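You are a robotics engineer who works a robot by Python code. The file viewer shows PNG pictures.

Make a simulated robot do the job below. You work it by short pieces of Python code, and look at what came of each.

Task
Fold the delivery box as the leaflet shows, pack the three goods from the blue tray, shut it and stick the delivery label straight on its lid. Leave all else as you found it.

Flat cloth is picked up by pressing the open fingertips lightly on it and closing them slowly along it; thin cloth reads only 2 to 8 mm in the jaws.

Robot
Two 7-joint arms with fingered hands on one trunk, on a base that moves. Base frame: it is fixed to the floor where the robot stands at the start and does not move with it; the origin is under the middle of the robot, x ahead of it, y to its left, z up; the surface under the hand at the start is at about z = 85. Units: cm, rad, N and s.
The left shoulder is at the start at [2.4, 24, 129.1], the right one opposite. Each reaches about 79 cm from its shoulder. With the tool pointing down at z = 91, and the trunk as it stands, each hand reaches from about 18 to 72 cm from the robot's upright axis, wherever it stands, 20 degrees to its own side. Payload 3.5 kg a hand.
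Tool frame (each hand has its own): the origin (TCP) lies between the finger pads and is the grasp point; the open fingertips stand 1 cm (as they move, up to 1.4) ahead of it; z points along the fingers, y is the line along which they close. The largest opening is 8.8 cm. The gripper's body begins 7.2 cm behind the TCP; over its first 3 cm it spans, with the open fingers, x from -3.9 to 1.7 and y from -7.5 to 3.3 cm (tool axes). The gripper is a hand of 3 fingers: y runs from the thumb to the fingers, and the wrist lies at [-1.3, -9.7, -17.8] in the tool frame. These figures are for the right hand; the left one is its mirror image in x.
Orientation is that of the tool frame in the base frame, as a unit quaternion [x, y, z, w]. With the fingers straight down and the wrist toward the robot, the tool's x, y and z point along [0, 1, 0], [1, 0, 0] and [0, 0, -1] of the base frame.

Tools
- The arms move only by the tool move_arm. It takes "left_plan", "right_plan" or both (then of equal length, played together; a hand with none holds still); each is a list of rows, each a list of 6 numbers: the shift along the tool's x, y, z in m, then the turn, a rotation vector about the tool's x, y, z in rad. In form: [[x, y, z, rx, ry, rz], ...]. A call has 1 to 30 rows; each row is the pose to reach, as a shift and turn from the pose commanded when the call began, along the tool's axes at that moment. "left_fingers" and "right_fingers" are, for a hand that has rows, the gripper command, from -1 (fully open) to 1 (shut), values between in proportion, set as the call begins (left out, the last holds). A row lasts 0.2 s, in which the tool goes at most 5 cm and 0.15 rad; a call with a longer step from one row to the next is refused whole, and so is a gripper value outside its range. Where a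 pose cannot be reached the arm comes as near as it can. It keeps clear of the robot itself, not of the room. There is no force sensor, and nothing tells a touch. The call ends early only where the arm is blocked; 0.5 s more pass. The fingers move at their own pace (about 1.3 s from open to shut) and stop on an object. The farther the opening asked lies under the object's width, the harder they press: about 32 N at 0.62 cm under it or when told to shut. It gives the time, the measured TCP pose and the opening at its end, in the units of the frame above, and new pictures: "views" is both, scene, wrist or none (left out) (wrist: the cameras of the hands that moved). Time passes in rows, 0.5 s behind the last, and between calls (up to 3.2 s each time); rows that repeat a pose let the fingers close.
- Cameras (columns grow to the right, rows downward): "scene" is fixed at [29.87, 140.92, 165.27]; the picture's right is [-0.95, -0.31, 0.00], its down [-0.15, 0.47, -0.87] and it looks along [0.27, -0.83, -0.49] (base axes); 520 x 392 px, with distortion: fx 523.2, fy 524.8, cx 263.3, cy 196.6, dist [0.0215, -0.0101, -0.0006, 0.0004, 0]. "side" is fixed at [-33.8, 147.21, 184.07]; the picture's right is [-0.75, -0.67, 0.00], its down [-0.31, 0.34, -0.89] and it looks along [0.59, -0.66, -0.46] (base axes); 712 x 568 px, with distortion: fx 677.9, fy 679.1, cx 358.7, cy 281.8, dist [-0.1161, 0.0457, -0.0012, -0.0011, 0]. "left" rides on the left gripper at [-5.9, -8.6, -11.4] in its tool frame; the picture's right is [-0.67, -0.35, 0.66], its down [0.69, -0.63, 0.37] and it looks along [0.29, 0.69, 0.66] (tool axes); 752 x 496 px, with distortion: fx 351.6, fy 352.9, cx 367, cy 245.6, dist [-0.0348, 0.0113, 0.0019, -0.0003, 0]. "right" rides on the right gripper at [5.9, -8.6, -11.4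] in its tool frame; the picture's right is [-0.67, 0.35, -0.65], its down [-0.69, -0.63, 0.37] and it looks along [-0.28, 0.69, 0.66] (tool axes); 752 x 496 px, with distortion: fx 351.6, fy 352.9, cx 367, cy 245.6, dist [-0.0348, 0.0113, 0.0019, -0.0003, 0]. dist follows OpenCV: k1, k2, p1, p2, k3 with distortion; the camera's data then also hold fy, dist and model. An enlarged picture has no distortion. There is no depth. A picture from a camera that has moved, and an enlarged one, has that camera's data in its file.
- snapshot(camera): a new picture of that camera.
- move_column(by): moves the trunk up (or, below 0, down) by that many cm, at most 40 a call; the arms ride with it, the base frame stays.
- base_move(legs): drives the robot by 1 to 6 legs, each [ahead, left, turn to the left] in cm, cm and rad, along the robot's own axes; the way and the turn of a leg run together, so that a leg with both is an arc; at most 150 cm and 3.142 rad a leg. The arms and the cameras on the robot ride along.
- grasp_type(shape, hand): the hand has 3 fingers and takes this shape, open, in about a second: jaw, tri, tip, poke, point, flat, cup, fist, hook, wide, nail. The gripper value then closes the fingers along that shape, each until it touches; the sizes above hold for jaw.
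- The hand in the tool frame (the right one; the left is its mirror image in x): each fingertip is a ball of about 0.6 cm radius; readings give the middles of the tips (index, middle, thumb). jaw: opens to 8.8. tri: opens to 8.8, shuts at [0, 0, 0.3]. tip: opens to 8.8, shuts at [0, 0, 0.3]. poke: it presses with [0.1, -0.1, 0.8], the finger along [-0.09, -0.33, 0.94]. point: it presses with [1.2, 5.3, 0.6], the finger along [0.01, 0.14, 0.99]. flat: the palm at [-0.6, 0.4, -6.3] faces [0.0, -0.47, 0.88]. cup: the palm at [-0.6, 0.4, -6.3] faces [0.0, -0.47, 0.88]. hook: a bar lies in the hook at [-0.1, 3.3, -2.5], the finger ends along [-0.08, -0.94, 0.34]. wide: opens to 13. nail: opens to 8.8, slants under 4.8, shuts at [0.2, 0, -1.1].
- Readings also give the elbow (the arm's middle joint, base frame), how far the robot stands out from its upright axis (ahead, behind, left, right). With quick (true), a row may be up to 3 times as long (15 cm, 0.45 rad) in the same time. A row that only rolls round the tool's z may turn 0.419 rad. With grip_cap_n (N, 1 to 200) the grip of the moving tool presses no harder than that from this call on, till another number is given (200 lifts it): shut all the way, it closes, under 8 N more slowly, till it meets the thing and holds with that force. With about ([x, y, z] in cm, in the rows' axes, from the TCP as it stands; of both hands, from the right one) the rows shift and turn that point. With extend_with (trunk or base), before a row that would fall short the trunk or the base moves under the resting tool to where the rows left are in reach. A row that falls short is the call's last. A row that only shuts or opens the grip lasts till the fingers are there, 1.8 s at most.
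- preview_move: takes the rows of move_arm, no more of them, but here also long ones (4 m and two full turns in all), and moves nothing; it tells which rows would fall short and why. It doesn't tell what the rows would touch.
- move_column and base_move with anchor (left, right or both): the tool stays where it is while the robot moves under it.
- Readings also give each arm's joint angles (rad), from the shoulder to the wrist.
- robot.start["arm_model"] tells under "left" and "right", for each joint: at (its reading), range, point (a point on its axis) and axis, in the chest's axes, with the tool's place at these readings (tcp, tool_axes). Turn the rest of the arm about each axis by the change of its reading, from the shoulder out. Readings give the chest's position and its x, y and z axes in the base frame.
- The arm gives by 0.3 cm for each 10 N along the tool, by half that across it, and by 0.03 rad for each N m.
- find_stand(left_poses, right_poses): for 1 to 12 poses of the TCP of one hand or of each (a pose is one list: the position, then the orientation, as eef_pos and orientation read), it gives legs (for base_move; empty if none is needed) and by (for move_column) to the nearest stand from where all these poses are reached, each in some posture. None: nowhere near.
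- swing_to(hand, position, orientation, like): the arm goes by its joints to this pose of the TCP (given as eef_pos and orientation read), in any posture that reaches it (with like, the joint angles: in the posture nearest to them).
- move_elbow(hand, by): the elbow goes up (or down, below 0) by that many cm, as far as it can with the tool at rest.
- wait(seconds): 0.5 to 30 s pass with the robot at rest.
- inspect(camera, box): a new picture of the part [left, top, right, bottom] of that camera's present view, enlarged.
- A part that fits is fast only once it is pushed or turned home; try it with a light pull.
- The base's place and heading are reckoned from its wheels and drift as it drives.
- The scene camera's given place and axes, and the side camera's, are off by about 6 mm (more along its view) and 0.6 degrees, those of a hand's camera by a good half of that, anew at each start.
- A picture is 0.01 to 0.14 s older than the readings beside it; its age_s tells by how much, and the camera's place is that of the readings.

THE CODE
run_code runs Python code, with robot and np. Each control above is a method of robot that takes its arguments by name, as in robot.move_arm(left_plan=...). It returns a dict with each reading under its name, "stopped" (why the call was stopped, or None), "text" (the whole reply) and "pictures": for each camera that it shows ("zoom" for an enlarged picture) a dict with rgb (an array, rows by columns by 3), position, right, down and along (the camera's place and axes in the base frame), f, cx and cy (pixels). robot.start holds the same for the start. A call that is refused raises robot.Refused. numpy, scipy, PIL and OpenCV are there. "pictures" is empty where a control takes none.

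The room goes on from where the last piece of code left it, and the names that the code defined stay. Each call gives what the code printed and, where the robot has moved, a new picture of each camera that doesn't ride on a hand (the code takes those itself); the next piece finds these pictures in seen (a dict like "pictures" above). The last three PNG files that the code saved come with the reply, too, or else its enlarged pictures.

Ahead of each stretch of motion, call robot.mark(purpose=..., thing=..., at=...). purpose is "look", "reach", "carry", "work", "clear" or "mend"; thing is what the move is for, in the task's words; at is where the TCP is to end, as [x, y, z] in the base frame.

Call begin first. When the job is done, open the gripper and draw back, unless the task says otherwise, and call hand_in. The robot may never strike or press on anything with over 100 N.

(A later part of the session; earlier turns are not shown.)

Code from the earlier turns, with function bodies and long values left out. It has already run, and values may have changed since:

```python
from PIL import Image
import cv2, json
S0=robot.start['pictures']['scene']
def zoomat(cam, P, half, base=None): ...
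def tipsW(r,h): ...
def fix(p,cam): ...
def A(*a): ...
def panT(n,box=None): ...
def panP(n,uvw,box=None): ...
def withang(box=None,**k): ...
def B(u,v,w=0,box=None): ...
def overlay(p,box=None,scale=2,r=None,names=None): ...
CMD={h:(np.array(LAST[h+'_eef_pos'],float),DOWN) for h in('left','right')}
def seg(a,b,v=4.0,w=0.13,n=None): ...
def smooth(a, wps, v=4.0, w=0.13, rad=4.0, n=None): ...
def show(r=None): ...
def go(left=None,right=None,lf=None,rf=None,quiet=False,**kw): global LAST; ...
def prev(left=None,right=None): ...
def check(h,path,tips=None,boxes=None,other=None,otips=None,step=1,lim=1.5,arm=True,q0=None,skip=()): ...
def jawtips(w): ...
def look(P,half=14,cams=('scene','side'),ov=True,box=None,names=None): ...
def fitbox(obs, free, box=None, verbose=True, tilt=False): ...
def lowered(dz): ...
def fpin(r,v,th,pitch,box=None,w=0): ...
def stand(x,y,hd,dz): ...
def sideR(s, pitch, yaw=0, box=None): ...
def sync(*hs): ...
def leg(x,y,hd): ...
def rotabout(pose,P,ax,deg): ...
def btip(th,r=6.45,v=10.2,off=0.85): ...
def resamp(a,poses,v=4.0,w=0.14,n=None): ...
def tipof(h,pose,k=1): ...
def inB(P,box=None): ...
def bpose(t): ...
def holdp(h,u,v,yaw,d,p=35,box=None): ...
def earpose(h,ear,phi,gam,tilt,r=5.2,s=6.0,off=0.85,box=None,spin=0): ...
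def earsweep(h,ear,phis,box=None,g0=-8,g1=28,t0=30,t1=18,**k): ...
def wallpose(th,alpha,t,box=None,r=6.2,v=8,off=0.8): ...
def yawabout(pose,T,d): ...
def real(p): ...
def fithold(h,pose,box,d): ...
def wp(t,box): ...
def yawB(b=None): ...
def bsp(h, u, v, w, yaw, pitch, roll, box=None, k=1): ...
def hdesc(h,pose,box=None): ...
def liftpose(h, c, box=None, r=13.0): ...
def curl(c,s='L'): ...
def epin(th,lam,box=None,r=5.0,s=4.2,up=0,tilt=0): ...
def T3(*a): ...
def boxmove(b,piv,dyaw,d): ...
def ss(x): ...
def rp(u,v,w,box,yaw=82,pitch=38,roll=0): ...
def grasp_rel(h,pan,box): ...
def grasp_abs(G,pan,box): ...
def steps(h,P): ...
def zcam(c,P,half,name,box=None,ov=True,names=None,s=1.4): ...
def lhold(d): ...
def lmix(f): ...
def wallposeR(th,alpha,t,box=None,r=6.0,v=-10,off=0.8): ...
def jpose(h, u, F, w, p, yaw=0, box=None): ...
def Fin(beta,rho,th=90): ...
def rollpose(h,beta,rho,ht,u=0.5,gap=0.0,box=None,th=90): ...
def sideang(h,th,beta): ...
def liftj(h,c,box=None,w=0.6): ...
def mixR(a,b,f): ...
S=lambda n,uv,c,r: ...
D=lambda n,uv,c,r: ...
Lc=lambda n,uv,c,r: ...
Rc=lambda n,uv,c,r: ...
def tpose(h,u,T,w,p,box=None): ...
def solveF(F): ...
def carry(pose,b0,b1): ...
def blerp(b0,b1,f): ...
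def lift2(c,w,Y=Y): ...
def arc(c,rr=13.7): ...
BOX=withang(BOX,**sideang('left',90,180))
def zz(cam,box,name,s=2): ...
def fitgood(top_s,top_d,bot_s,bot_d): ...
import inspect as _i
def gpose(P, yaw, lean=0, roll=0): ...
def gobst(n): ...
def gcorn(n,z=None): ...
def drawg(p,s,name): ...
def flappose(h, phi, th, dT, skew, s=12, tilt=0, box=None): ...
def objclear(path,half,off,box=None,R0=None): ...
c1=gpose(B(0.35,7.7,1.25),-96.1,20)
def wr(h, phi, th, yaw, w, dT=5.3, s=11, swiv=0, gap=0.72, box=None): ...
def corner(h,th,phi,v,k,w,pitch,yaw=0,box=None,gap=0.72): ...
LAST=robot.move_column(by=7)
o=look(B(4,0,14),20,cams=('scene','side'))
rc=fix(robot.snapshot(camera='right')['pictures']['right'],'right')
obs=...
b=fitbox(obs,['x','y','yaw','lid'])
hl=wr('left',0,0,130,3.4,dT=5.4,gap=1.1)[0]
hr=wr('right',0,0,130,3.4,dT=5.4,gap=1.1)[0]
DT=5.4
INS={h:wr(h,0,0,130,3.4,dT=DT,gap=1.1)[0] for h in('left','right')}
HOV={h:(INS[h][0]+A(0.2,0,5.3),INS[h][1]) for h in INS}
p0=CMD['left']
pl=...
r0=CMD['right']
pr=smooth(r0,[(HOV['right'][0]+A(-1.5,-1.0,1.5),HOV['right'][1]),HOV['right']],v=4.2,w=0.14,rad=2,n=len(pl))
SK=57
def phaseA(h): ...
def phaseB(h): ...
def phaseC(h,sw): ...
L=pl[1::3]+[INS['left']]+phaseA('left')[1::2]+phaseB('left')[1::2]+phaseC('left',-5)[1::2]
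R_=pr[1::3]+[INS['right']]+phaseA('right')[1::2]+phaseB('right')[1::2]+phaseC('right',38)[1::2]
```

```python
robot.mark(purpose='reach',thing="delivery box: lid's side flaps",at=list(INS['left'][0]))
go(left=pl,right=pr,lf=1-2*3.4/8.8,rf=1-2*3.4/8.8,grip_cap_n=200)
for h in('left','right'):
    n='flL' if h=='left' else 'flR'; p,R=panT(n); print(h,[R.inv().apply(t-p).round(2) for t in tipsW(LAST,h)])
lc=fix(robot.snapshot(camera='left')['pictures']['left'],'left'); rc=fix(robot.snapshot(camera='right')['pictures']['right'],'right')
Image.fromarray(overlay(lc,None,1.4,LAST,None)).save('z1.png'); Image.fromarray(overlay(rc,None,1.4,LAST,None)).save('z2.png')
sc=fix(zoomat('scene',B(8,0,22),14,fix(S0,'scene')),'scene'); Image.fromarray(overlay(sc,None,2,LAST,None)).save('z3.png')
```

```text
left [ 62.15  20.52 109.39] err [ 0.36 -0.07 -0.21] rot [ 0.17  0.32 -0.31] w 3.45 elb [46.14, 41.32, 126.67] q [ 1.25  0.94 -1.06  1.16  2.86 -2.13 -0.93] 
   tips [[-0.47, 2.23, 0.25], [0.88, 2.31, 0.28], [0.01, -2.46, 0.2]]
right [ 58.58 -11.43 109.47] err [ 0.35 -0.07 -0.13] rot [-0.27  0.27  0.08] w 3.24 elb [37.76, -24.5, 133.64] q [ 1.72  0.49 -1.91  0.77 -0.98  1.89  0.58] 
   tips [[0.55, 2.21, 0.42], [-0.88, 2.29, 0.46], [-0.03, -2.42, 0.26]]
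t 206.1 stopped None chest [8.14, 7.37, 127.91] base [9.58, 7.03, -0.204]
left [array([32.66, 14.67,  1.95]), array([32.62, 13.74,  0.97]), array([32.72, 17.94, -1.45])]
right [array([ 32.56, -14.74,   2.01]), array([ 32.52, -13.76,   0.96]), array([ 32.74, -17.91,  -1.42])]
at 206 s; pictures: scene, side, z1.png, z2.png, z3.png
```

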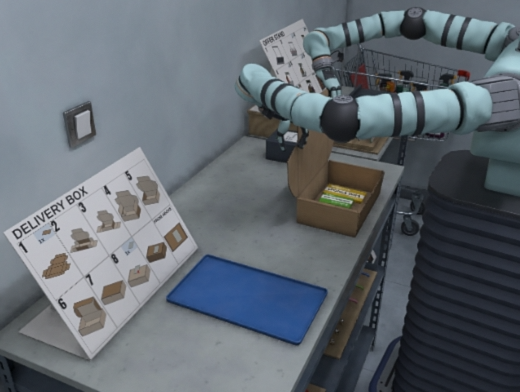

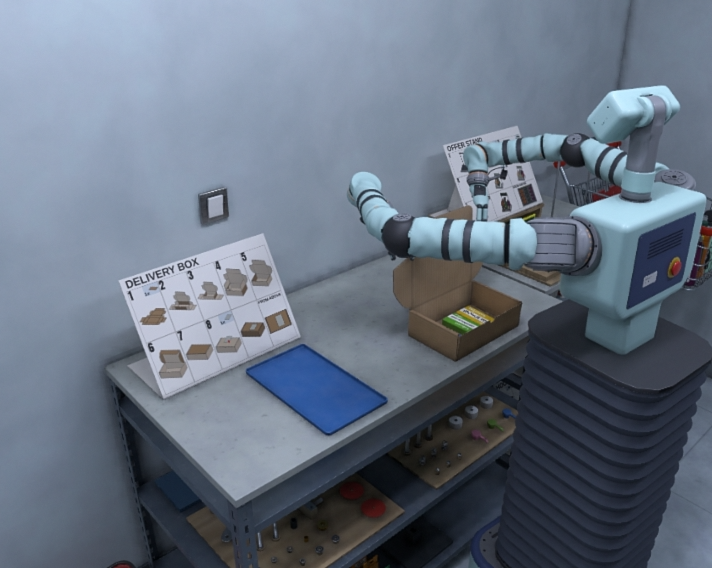

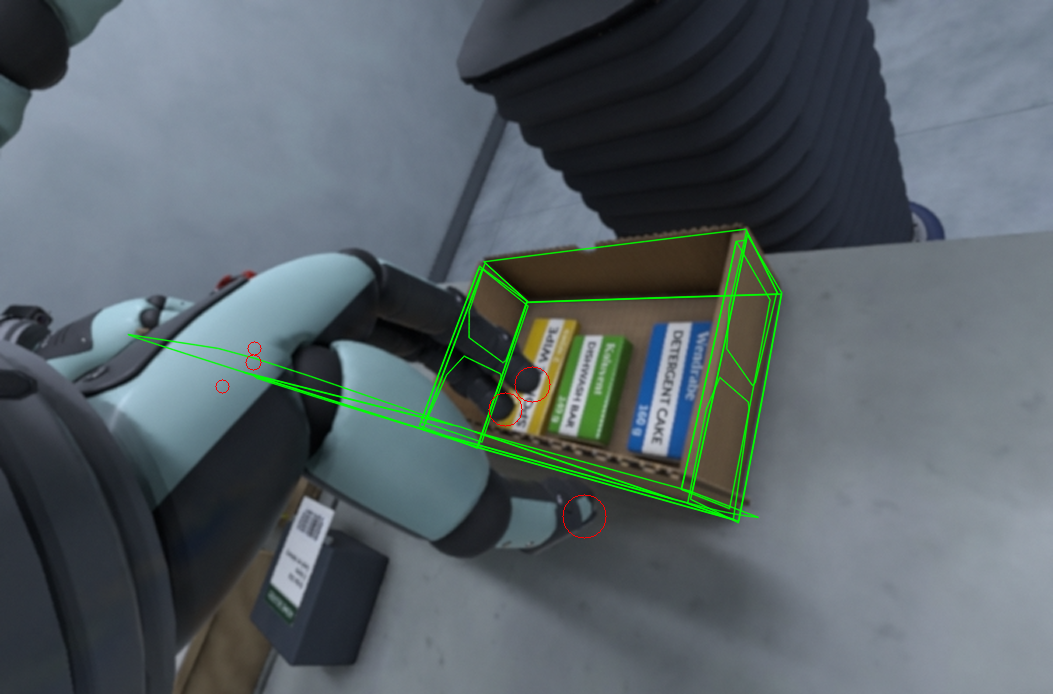

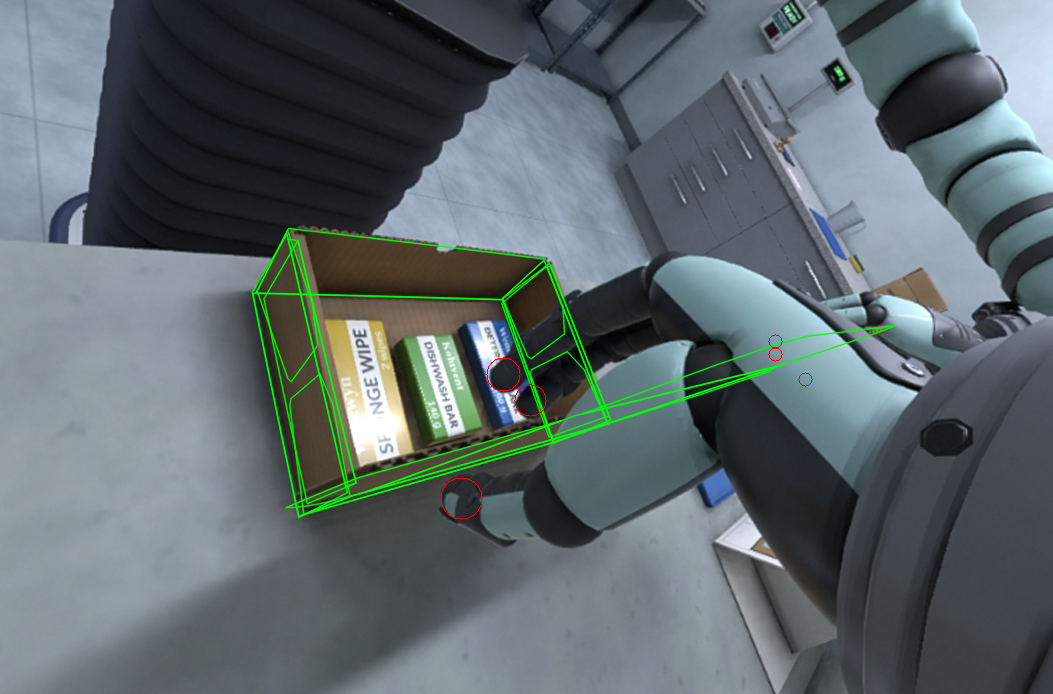

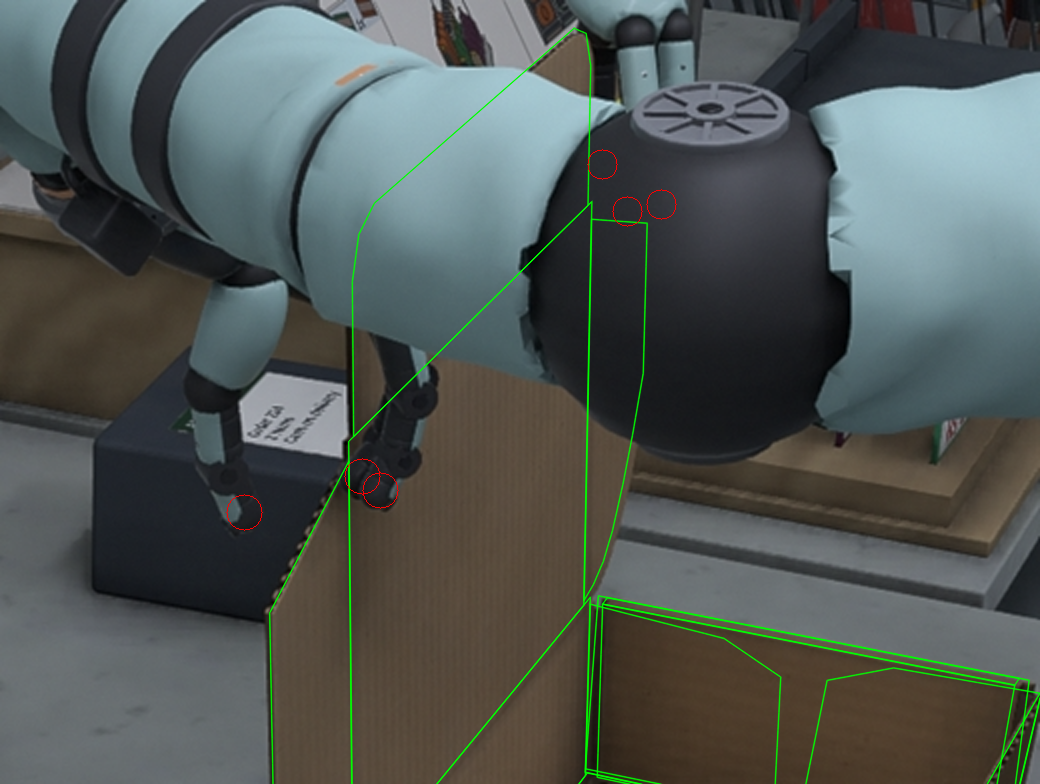

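```python
off=A(-0.25,0.05,0.1)
sh=lambda P,d:[(p+d,R) for p,R in P]
robot.mark(purpose='reach',thing="delivery box: lid's side flaps",at=list(INS['left'][0]))
go(left=sh(seg(HOV['left'],INS['left'],n=2),off),right=sh(seg(HOV['right'],INS['right'],n=2),off),quiet=True)
for h in('left','right'):
    n='flL' if h=='left' else 'flR'; p,R=panT(n); print(h,[R.inv().apply(t-p).round(2) for t in tipsW(LAST,h)])
PA={h:resamp(CMD[h],[wr(h,ph,0,180-ph-56,2.7,dT=DT)[0] for ph in np.linspace(0,52,14)],v=2,w=0.14) for h in('left','right')}
print(len(PA['left']),steps('left',PA['left']))
robot.mark(purpose='work',thing="delivery box: fold the lid's side flaps",at=list(PA['left'][-1][0]))
go(left=PA['left'],right=PA['right'],lf=1-2*2.7/8.8,rf=1-2*2.7/8.8)
bb=withang(flL=52,flR=52)
lc=fix(robot.snapshot(camera='left')['pictures']['left'],'left'); rc=fix(robot.snapshot(camera='right')['pictures']['right'],'right')
Image.fromarray(overlay(lc,bb,1.4,LAST,None)).save('z1.png'); Image.fromarray(overlay(rc,bb,1.4,LAST,None)).save('z2.png')
sc=fix(zoomat('scene',B(6,0,16),16,fix(S0,'scene')),'scene'); Image.fromarray(overlay(sc,bb,2,LAST,None)).save('z3.png')
```

```text
left [array([27.55, 14.76,  2.38]), array([27.52, 13.83,  1.4 ]), array([27.63, 18.03, -1.02])]
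right [array([ 27.47, -14.97,   2.5 ]), array([ 27.42, -13.99,   1.46]), array([ 27.65, -18.14,  -0.92])]
8 (np.float64(0.47869048666723), np.float64(0.1265363707695891))
left [ 58.63  19.14 104.54] err [ 0.01 -0.16  0.12] rot [ 0.15 -0.02 -0.51] w 2.32 elb [39.72, 50.5, 125.24] q [ 0.95  1.23 -0.97  1.8   2.08 -1.11 -0.23] 
   tips [[-0.54, 1.71, 0.24], [0.92, 1.72, 0.31], [0.15, -1.68, 0.12]]
right [ 55.48  -9.68 104.38] err [ 0.07 -0.22 -0.04] rot [-0.31  0.1  -0.12] w 2.79 elb [33.18, -33.01, 137.36] q [ 1.78  0.84 -2.    1.6  -0.76  0.56  2.12] 
   tips [[0.51, 1.93, 0.3], [-0.85, 2.12, 0.27], [0.02, -2.02, 0.26]]
t 209.7 stopped None chest [8.05, 7.53, 127.97] base [9.58, 7.03, -0.204]
at 210 s; pictures: scene, side, z1.png, z2.png, z3.png
```

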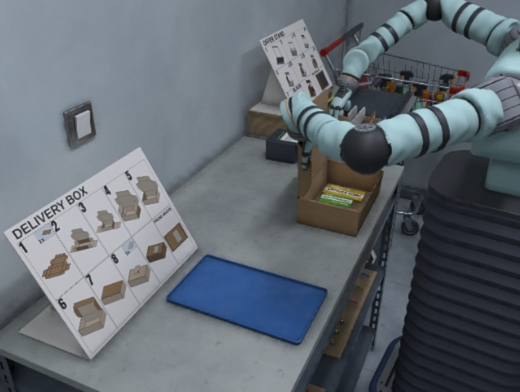

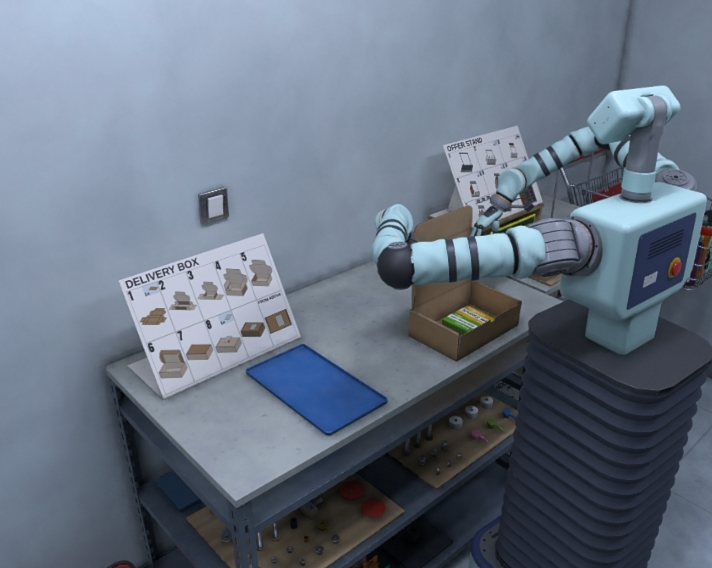

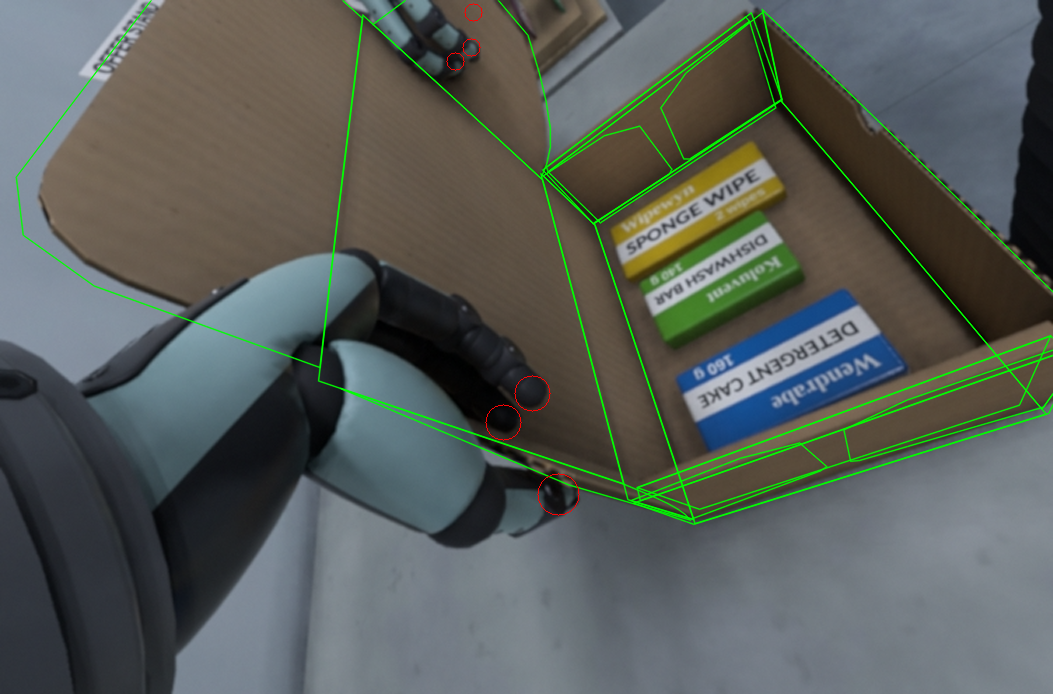

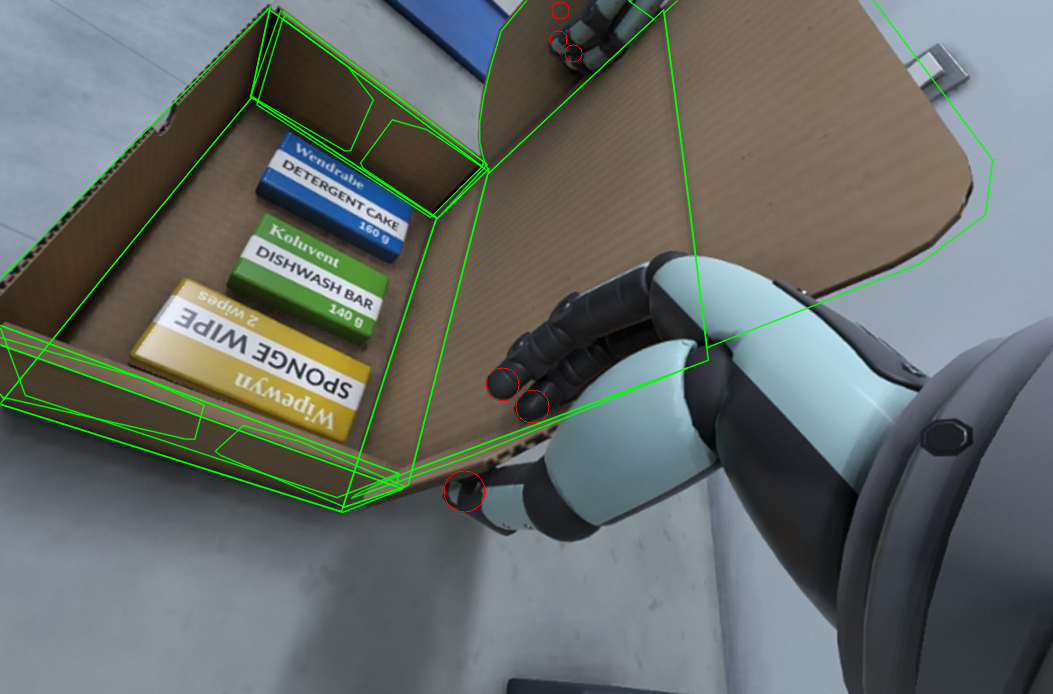

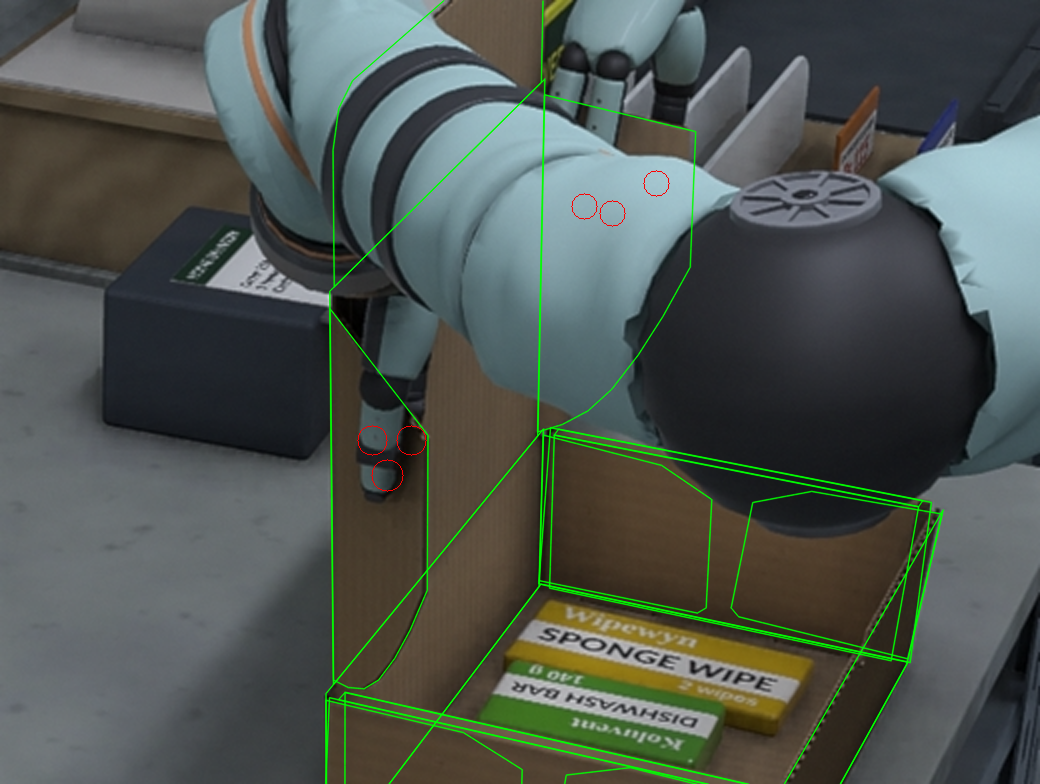

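```python
PB={h:[wr(h,ph,0,yw,w,dT=DT)[0] for ph,yw,w in((61,70,1.9),(71,70,1.2),(81,71,0.7),(90,73,.4),(97,75,.3))] for h in('left','right')}
print(steps('left',PB['left']))
robot.mark(purpose='work',thing="delivery box: fold the lid's side flaps",at=list(PB['left'][-1][0]))
go(left=PB['left'],right=PB['right'],lf=1,rf=1,grip_cap_n=7)
bb=withang(flL=97,flR=97)
for h in('left','right'):
    n='flL' if h=='left' else 'flR'; p,R=panT(n,bb); print(h,[R.inv().apply(t-p).round(2) for t in tipsW(LAST,h)])
def pics(bb,P=None,half=16):
    global lc,rc,sc
    lc=fix(robot.snapshot(camera='left')['pictures']['left'],'left'); rc=fix(robot.snapshot(camera='right')['pictures']['right'],'right')
    Image.fromarray(overlay(lc,bb,1.4,LAST,None)).save('z1.png'); Image.fromarray(overlay(rc,bb,1.4,LAST,None)).save('z2.png')
    sc=fix(zoomat('scene',B(3,0,13) if P is None else P,half,fix(S0,'scene')),'scene'); Image.fromarray(overlay(sc,bb,2,LAST,None)).save('z3.png')
pics(bb)
```

```text
(np.float64(0.7941469310624534), np.float64(0.034906585039886695))
left [ 56.44  16.68 104.52] err [ 0.15 -0.16  0.01] rot [ 0.2   0.31 -0.27] w 1.33 elb [40.22, 49.93, 125.47] q [ 0.98  1.2  -1.01  1.87  2.03 -1.09 -0.17] 
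   tips [[-0.53, 0.76, 0.19], [0.96, 1.06, 0.19], [0.05, -0.89, 0.12]]
right [ 53.57  -6.87 104.38] err [-0.11 -0.33 -0.13] rot [-0.46  0.35 -0.55] w 1.65 elb [33.38, -32.03, 138.53] q [ 1.81  0.8  -2.02  1.67 -0.76  0.5   2.18] 
   tips [[0.5, -0.09, 0.14], [-0.82, 1.77, 0.34], [-0.01, -1.82, 0.22]]
t 211.3 stopped None chest [8.06, 7.49, 128.15] base [9.58, 7.03, -0.204]
left [array([27.59, 18.09,  1.02]), array([27.59, 16.57,  1.12]), array([27.67, 17.73, -0.69])]
right [array([ 27.49, -18.35,  -0.33]), array([ 27.28, -16.76,   1.31]), array([ 27.43, -18.1 ,  -2.11])]
at 212 s; pictures: scene, side, z1.png, z2.png, z3.png
```

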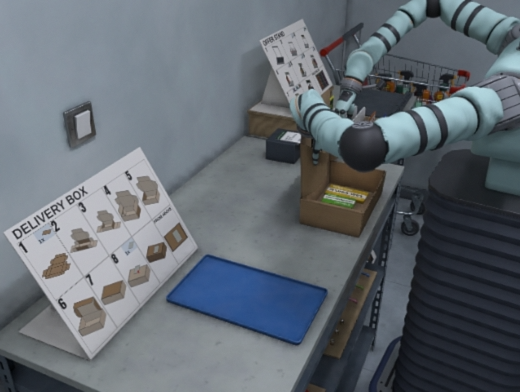

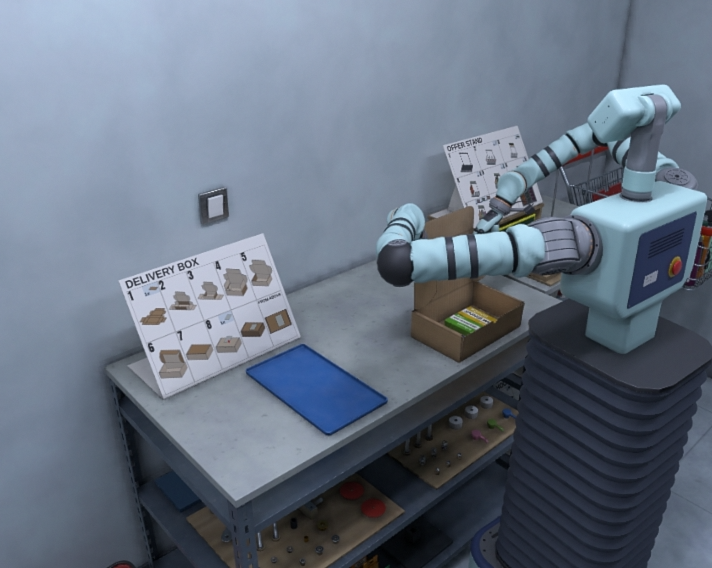

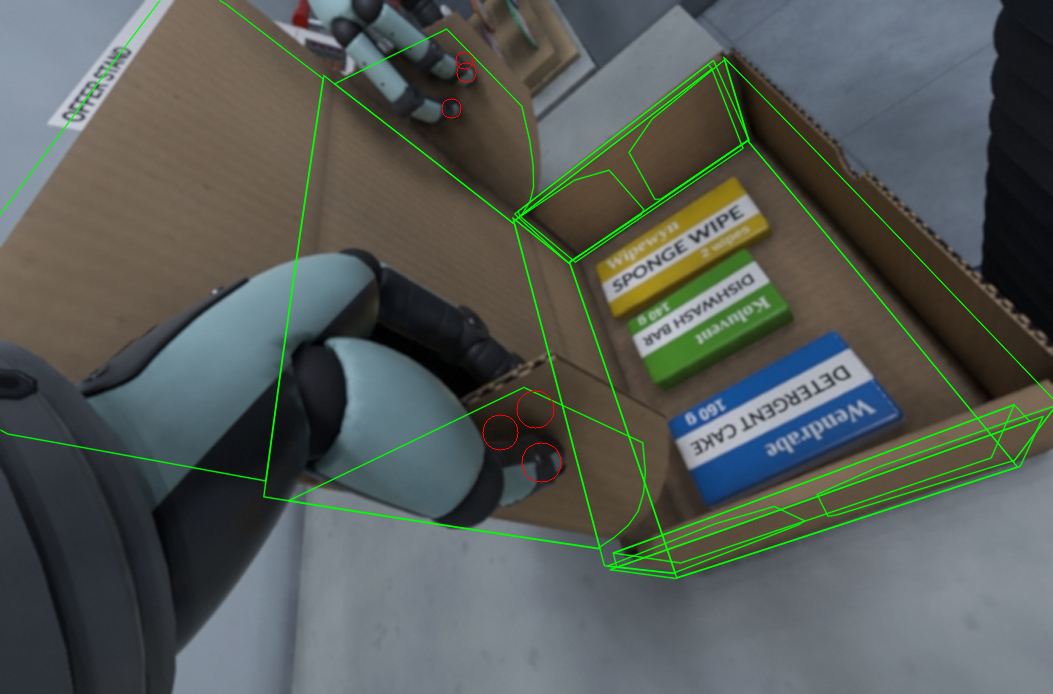

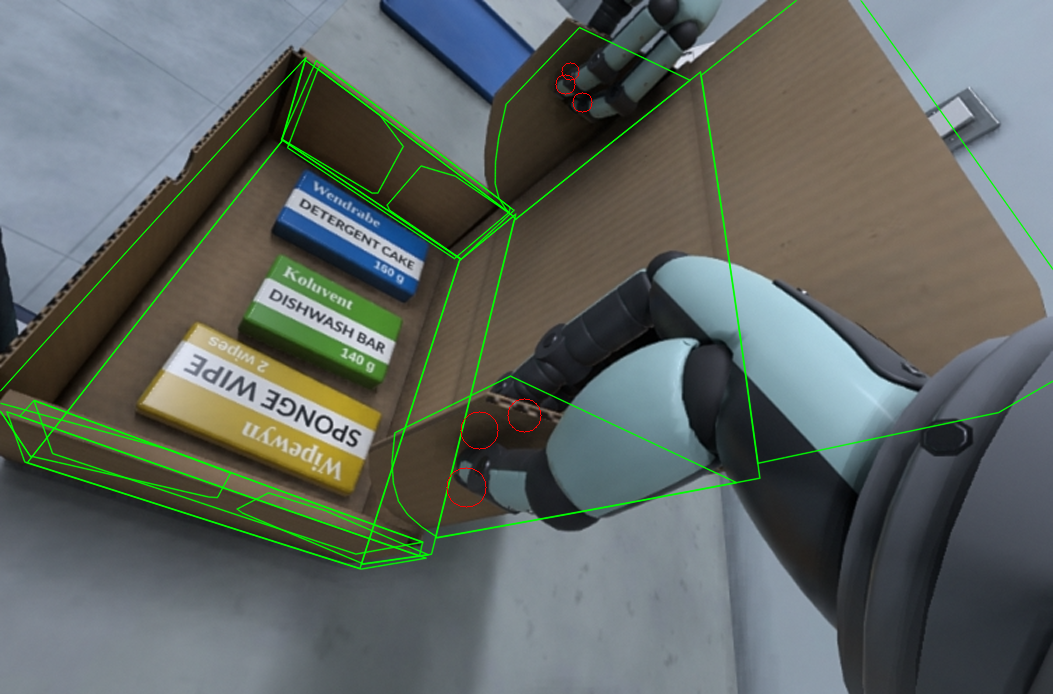

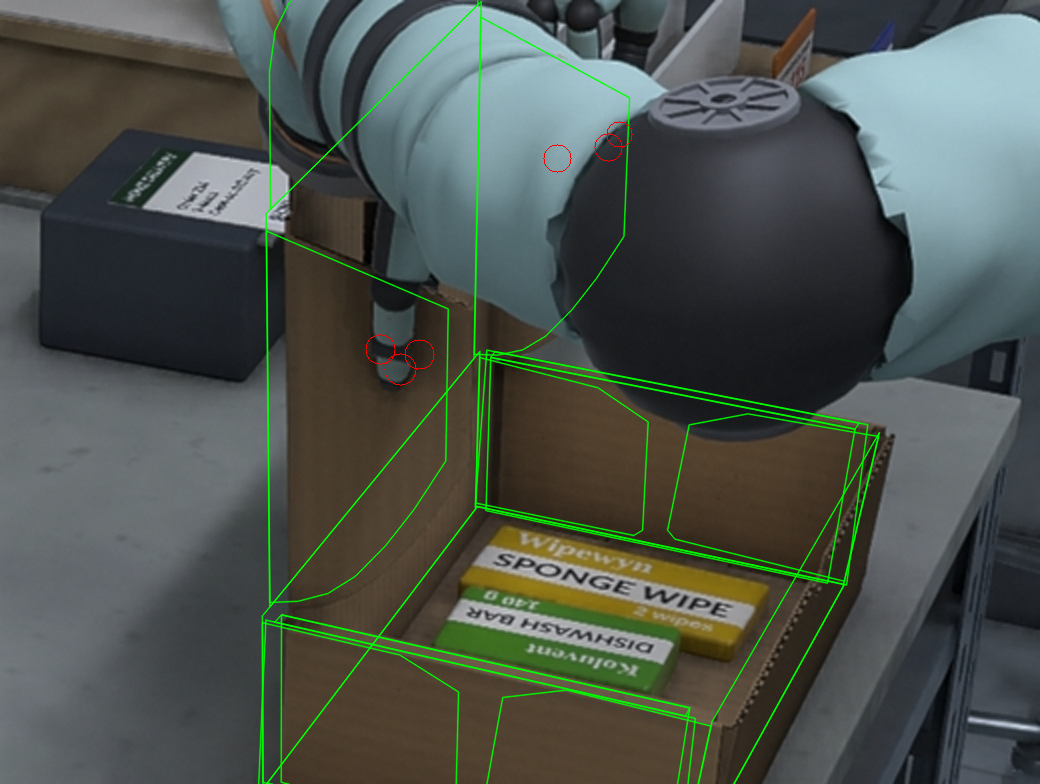

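```python
LAST=robot.wait(seconds=0.5); show()
o=look(B(3,0,13),15,cams=('scene','side'),ov=False); sc,sd=o['scene'],o['side']
lc=fix(robot.snapshot(camera='left')['pictures']['left'],'left'); rc=fix(robot.snapshot(camera='right')['pictures']['right'],'right')
Image.fromarray(np.vstack([cv2.resize(p['rgb'],None,fx=1.4,fy=1.4,interpolation=cv2.INTER_CUBIC) for p in(lc,rc)])).save('z3.png')
```

```text
left [ 56.42  16.69 104.54] err [ 0.13 -0.15  0.03] rot [ 0.2   0.31 -0.27] w 0.71 elb [40.22, 49.93, 125.47] q [ 0.98  1.21 -1.01  1.87  2.03 -1.09 -0.17] 
   tips [[-0.53, 0.66, 0.15], [0.94, 0.85, 0.18], [0.11, -0.58, 0.08]]
right [ 53.65  -6.69 104.5 ] err [-0.03 -0.15 -0.01] rot [-0.23  0.3  -0.42] w 0.75 elb [33.52, -32.0, 138.34] q [ 1.81  0.8  -2.02  1.67 -0.76  0.5   2.18] 
   tips [[0.4, -0.14, 0.18], [-0.92, 1.11, 0.19], [0.01, -1.41, 0.18]]
t 212.3 stopped None chest [8.04, 7.52, 128.16] base [9.58, 7.03, -0.204]
at 212 s; pictures: scene, side, z1.png, z2.png, z3.png
```

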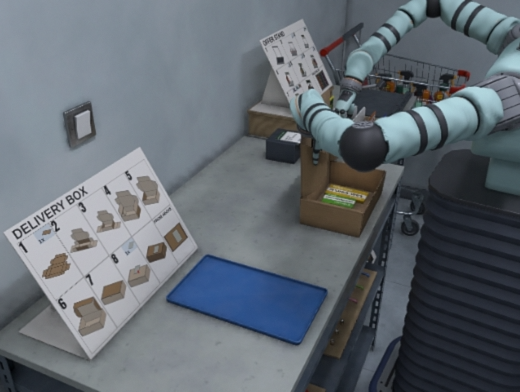

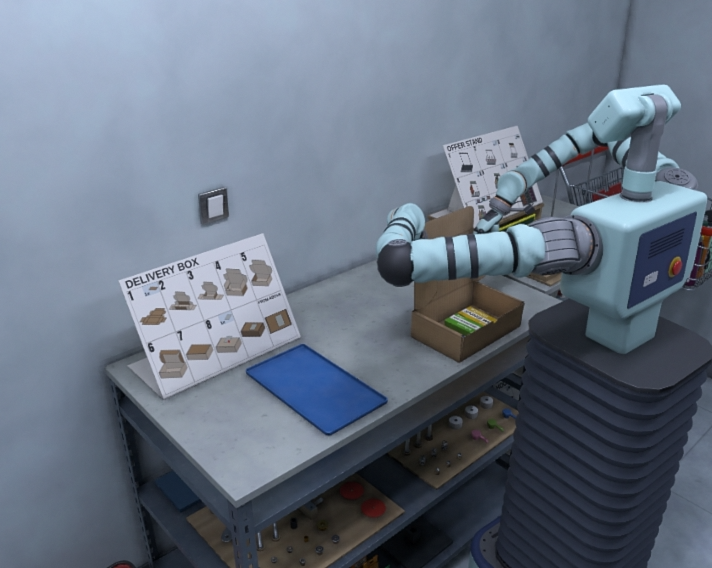

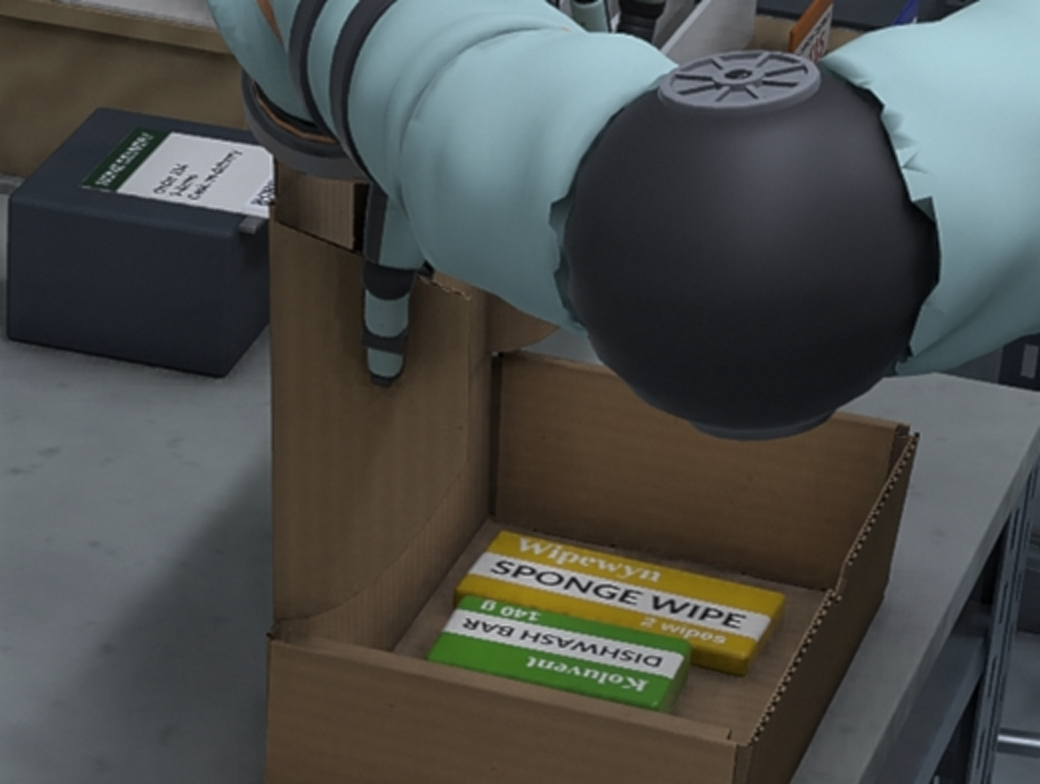

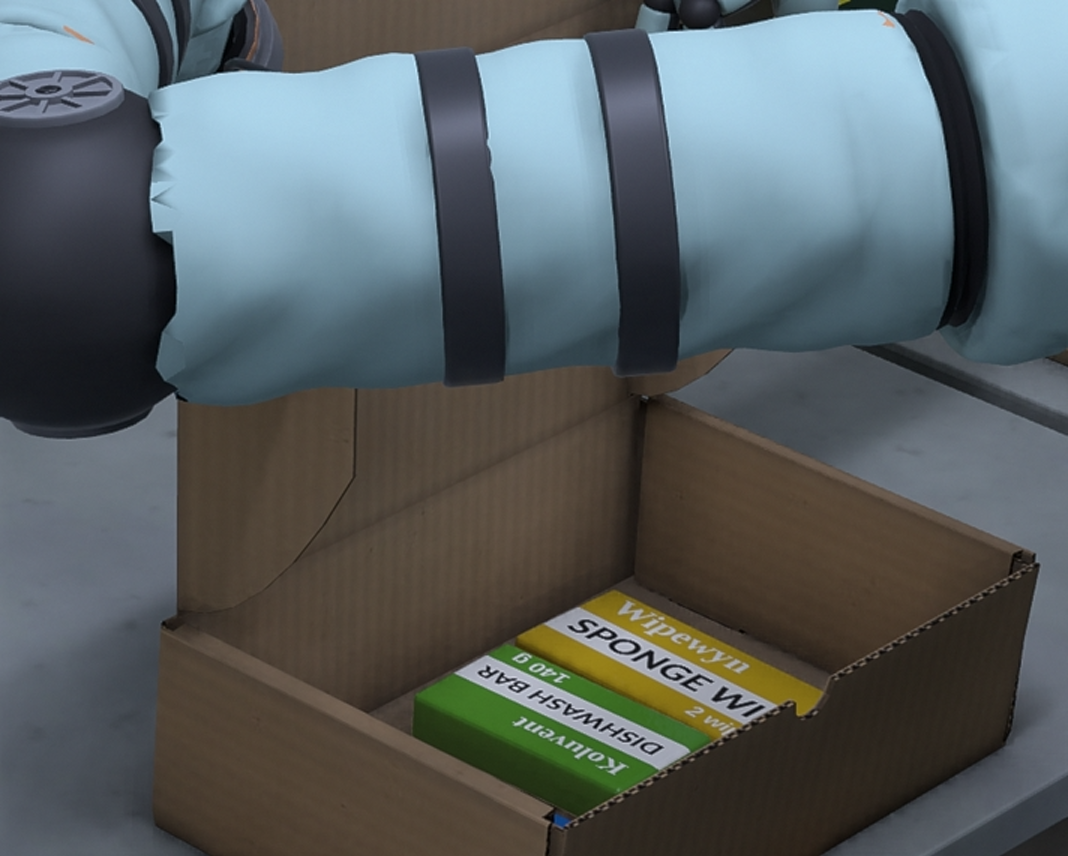

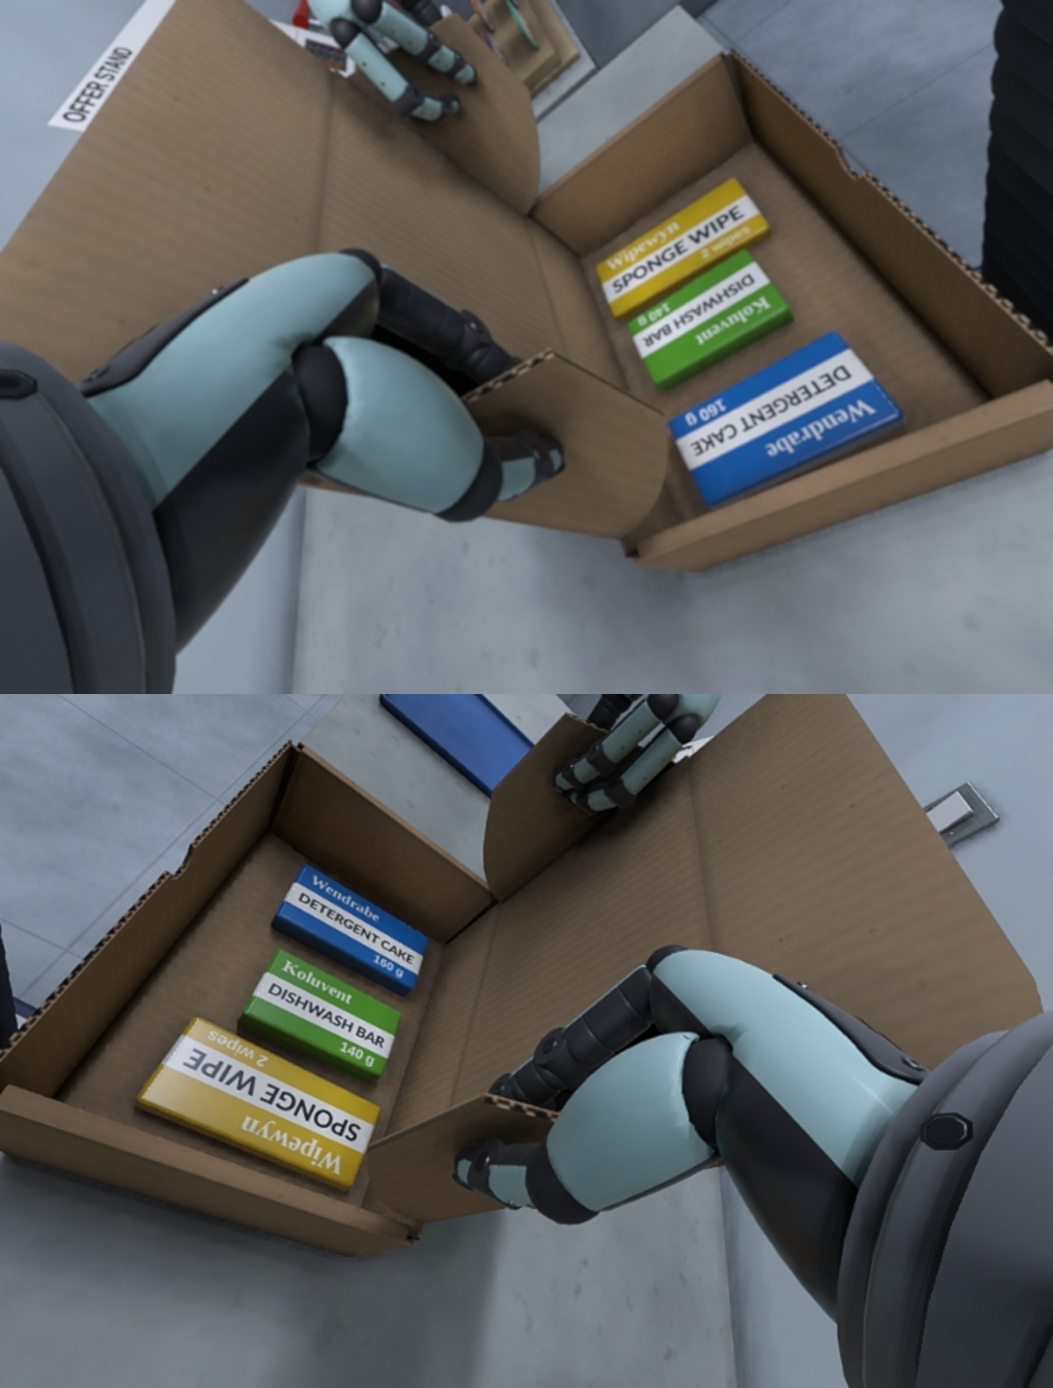

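```python
obs=[S('flL',(30,19.4),469,294),S('flL',(32.5,12.45),272,221),S('outL',(8.65,21.45),269,637),S('front',(-16.4,-13.25),916,434),S('floor',(-8.55,-13.5),884,597),S('floor',(8.55,-12.8),491,520),
 D('outL',(8.65,21.45),162,625),D('floor',(8.55,13.5),155,824),D('front',(-16.4,-13.25),1036,567),D('floor',(-8.55,-13.5),1005,742),D('flL',(23.7,19.4),354,477),D('floor',(8.55,-12.8),634,575),
 Lc('flL',(30,19.4),552,353),Lc('flR',(30,-19.4),457,14),Lc('front',(-16.4,-13.25),728,51),Lc('flL',(23.7,19.4),664,412),
 Rc('flR',(30,-19.4),487,1094-694),Rc('flL',(30,19.4),568,714-694),Rc('front',(-16.4,13.25),294,742-694),Rc('flR',(23.7,-19.4),370,1146-694)]
b=fitbox(obs,['x','y','yaw','lid','flL','flR','front'],withang(flL=97,flR=90))
for h in('left','right'):
    n='flL' if h=='left' else 'flR'; p,R=panT(n,b); print(h,[R.inv().apply(t-p).round(2) for t in tipsW(LAST,h)])
b1_=b
Image.fromarray(overlay(rc,b,1.4,LAST,None)).save('z1.png'); Image.fromarray(overlay(lc,b,1.4,LAST,None)).save('z2.png')
```

```text
p [49.96  5.63 85.05] ypr [-5.88  0.    0.  ] {'front': np.float64(86.9), 'back': 87.5, 'beL': 92, 'lid': np.float64(-0.8), 'beR': np.float64(93.8), 'tuck': 0, 'feL': np.float64(90.6), 'feR': np.float64(94.8), 'outL': 90, 'topL': 90.0, 'inL': 90.0, 'outR': 90, 'topR': 90.0, 'inR': 90.0, 'flL': np.float64(101.1), 'flR': np.float64(89.1)} 
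res [ 0.04  0.09  0.01 -0.01  0.17  0.01  0.03 -0.09  0.04 -0.05 -0.22  0.04  0.12  0.04  0.1  -0.12  0.   -0.15 -0.01  0.04  0.07 -0.04 -0.3   0.17 -0.22  0.06
 -0.16 -0.13  0.12 -0.02 -0.18  0.2  -0.18 -0.1  -0.05  0.   -0.03  0.16 -0.18 -0.07]
left [array([27.67, 17.27,  0.64]), array([27.65, 15.79,  0.75]), array([27.75, 16.7 , -0.63])]
right [array([ 27.58, -17.48,   0.62]), array([ 27.58, -15.85,   1.44]), array([ 27.59, -17.47,  -0.7 ])]
at 212 s; pictures: z1.png, z2.png
```

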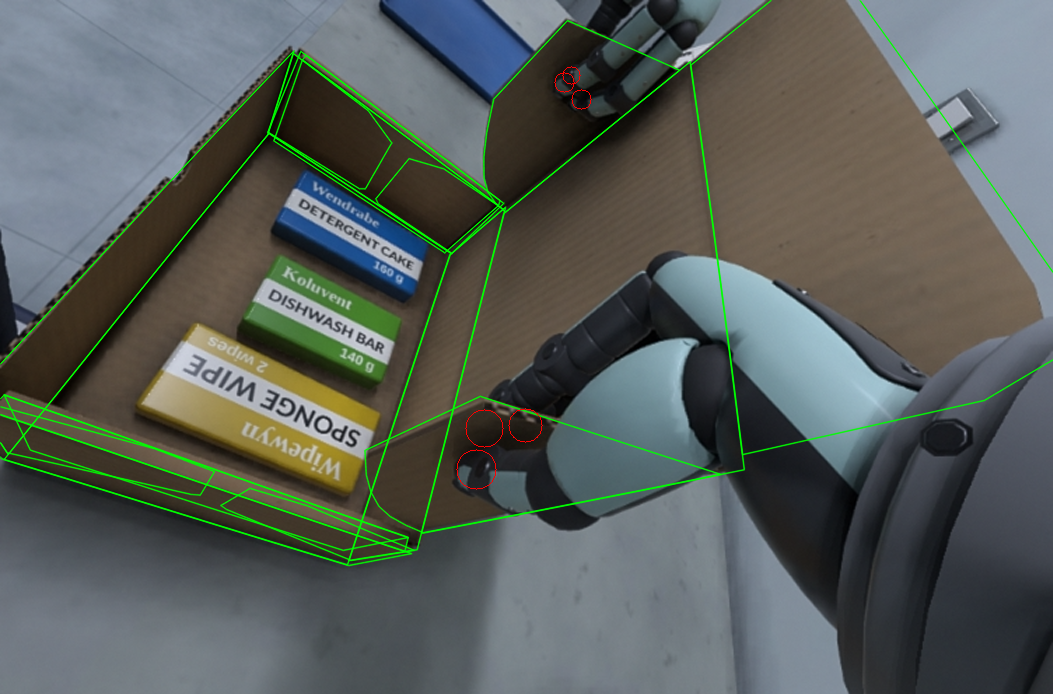

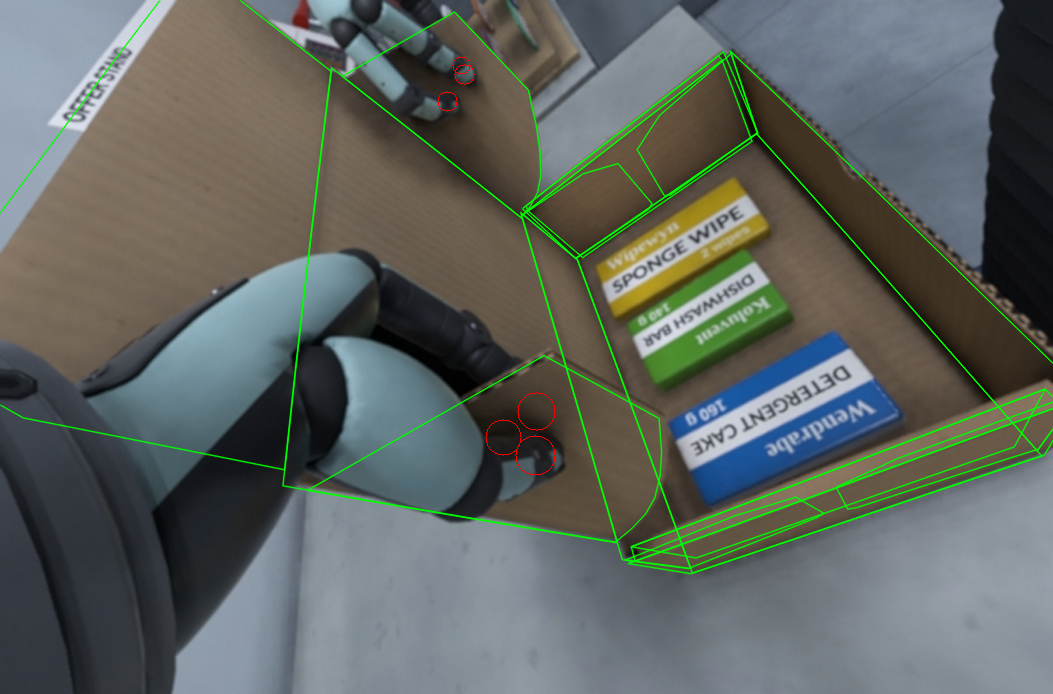

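```python
BOX.update(b1_)
PIN={}
for h in('left','right'):
    n='flL' if h=='left' else 'flR'; p,R=panT(n); T=tipsW(LAST,h)[2]
    PIN[h]=dict(uvw=R.inv().apply(T-p),tool=np.array(LAST[h+'_fingertips'][2]),err=np.array(LAST[h+'_eef_pos'])-CMD[h][0])
def pinpose(h,phi,th,yaw,swiv,box=None):
    n='flL' if h=='left' else 'flR'; (_,R),b=wr(h,phi,th,yaw,0.2,swiv=swiv,box=box)
    return panP(n,PIN[h]['uvw'],b)-R.apply(PIN[h]['tool']),R
F=np.linspace(0,1,12)[1:]; TH=lambda f:-0.8+42.8*f
CL=[pinpose('left',101-6*f,TH(f),75+5*f,0) for f in F]
CR=[pinpose('right',89+7*min(1,f*3)-2*max(0,f*3-2),TH(f),75+12*min(1,f*1.5),38*f) for f in F]
print(steps('left',CL),steps('right',CR),CL[0][0]-CMD['left'][0],CR[0][0]-CMD['right'][0])
BX=[withang(lid=TH(f),flL=101-6*f,flR=89+7*min(1,f*3)-2*max(0,f*3-2)) for f in F]
check('left',CL,boxes=BX,step=3,skip=('flL',)); check('right',CR,boxes=BX,step=2,skip=('flR',))
r=prev(left=CL,right=CR)
```

```text
(np.float64(0.8280735835285052), np.float64(0.06837082184682992)) (np.float64(0.9160263327430176), np.float64(0.13134077489726873)) [-0.62 -0.02 -0.24] [-0.86  0.11 -0.28]
0 [ 55.7  16.8 104.3] lid:1.4(middle1) tuck:1.2(body)
3 [ 53.5  17.2 103.2] lid:1.5(middle1) tuck:1.2(body)
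6 [ 51.6  17.5 101.6] tuck:1.2(body)
9 [50.  17.8 99.7] tuck:1.3(body)
10 [49.6 17.9 99. ] tuck:1.3(body)
q [ 0.21  1.18 -0.72  2.39  0.58 -0.75  0.01]
0 [ 52.8  -6.4 104.2] 
2 [ 51.2  -5.9 103.5] 
4 [ 49.8  -5.6 102.5] 
6 [ 48.5  -5.5 101.3] 
8 [47.5 -5.5 99.9] 
10 [46.6 -5.5 98.4] 
q [ 1.49  0.53 -2.42  2.14 -0.23 -1.8   1.59]
every row is in reach
left fingertips at the last pose, as now bent (base frame): [[49.4, 17.2, 98.6], [50.5, 17.2, 99.5], [49.8, 18.4, 99.0]]
right fingertips at the last pose, as now bent (base frame): [[46.7, -5.9, 97.8], [47.2, -4.6, 99.2], [46.7, -7.0, 98.2]]
at 212 s; pictures: scene, side
```

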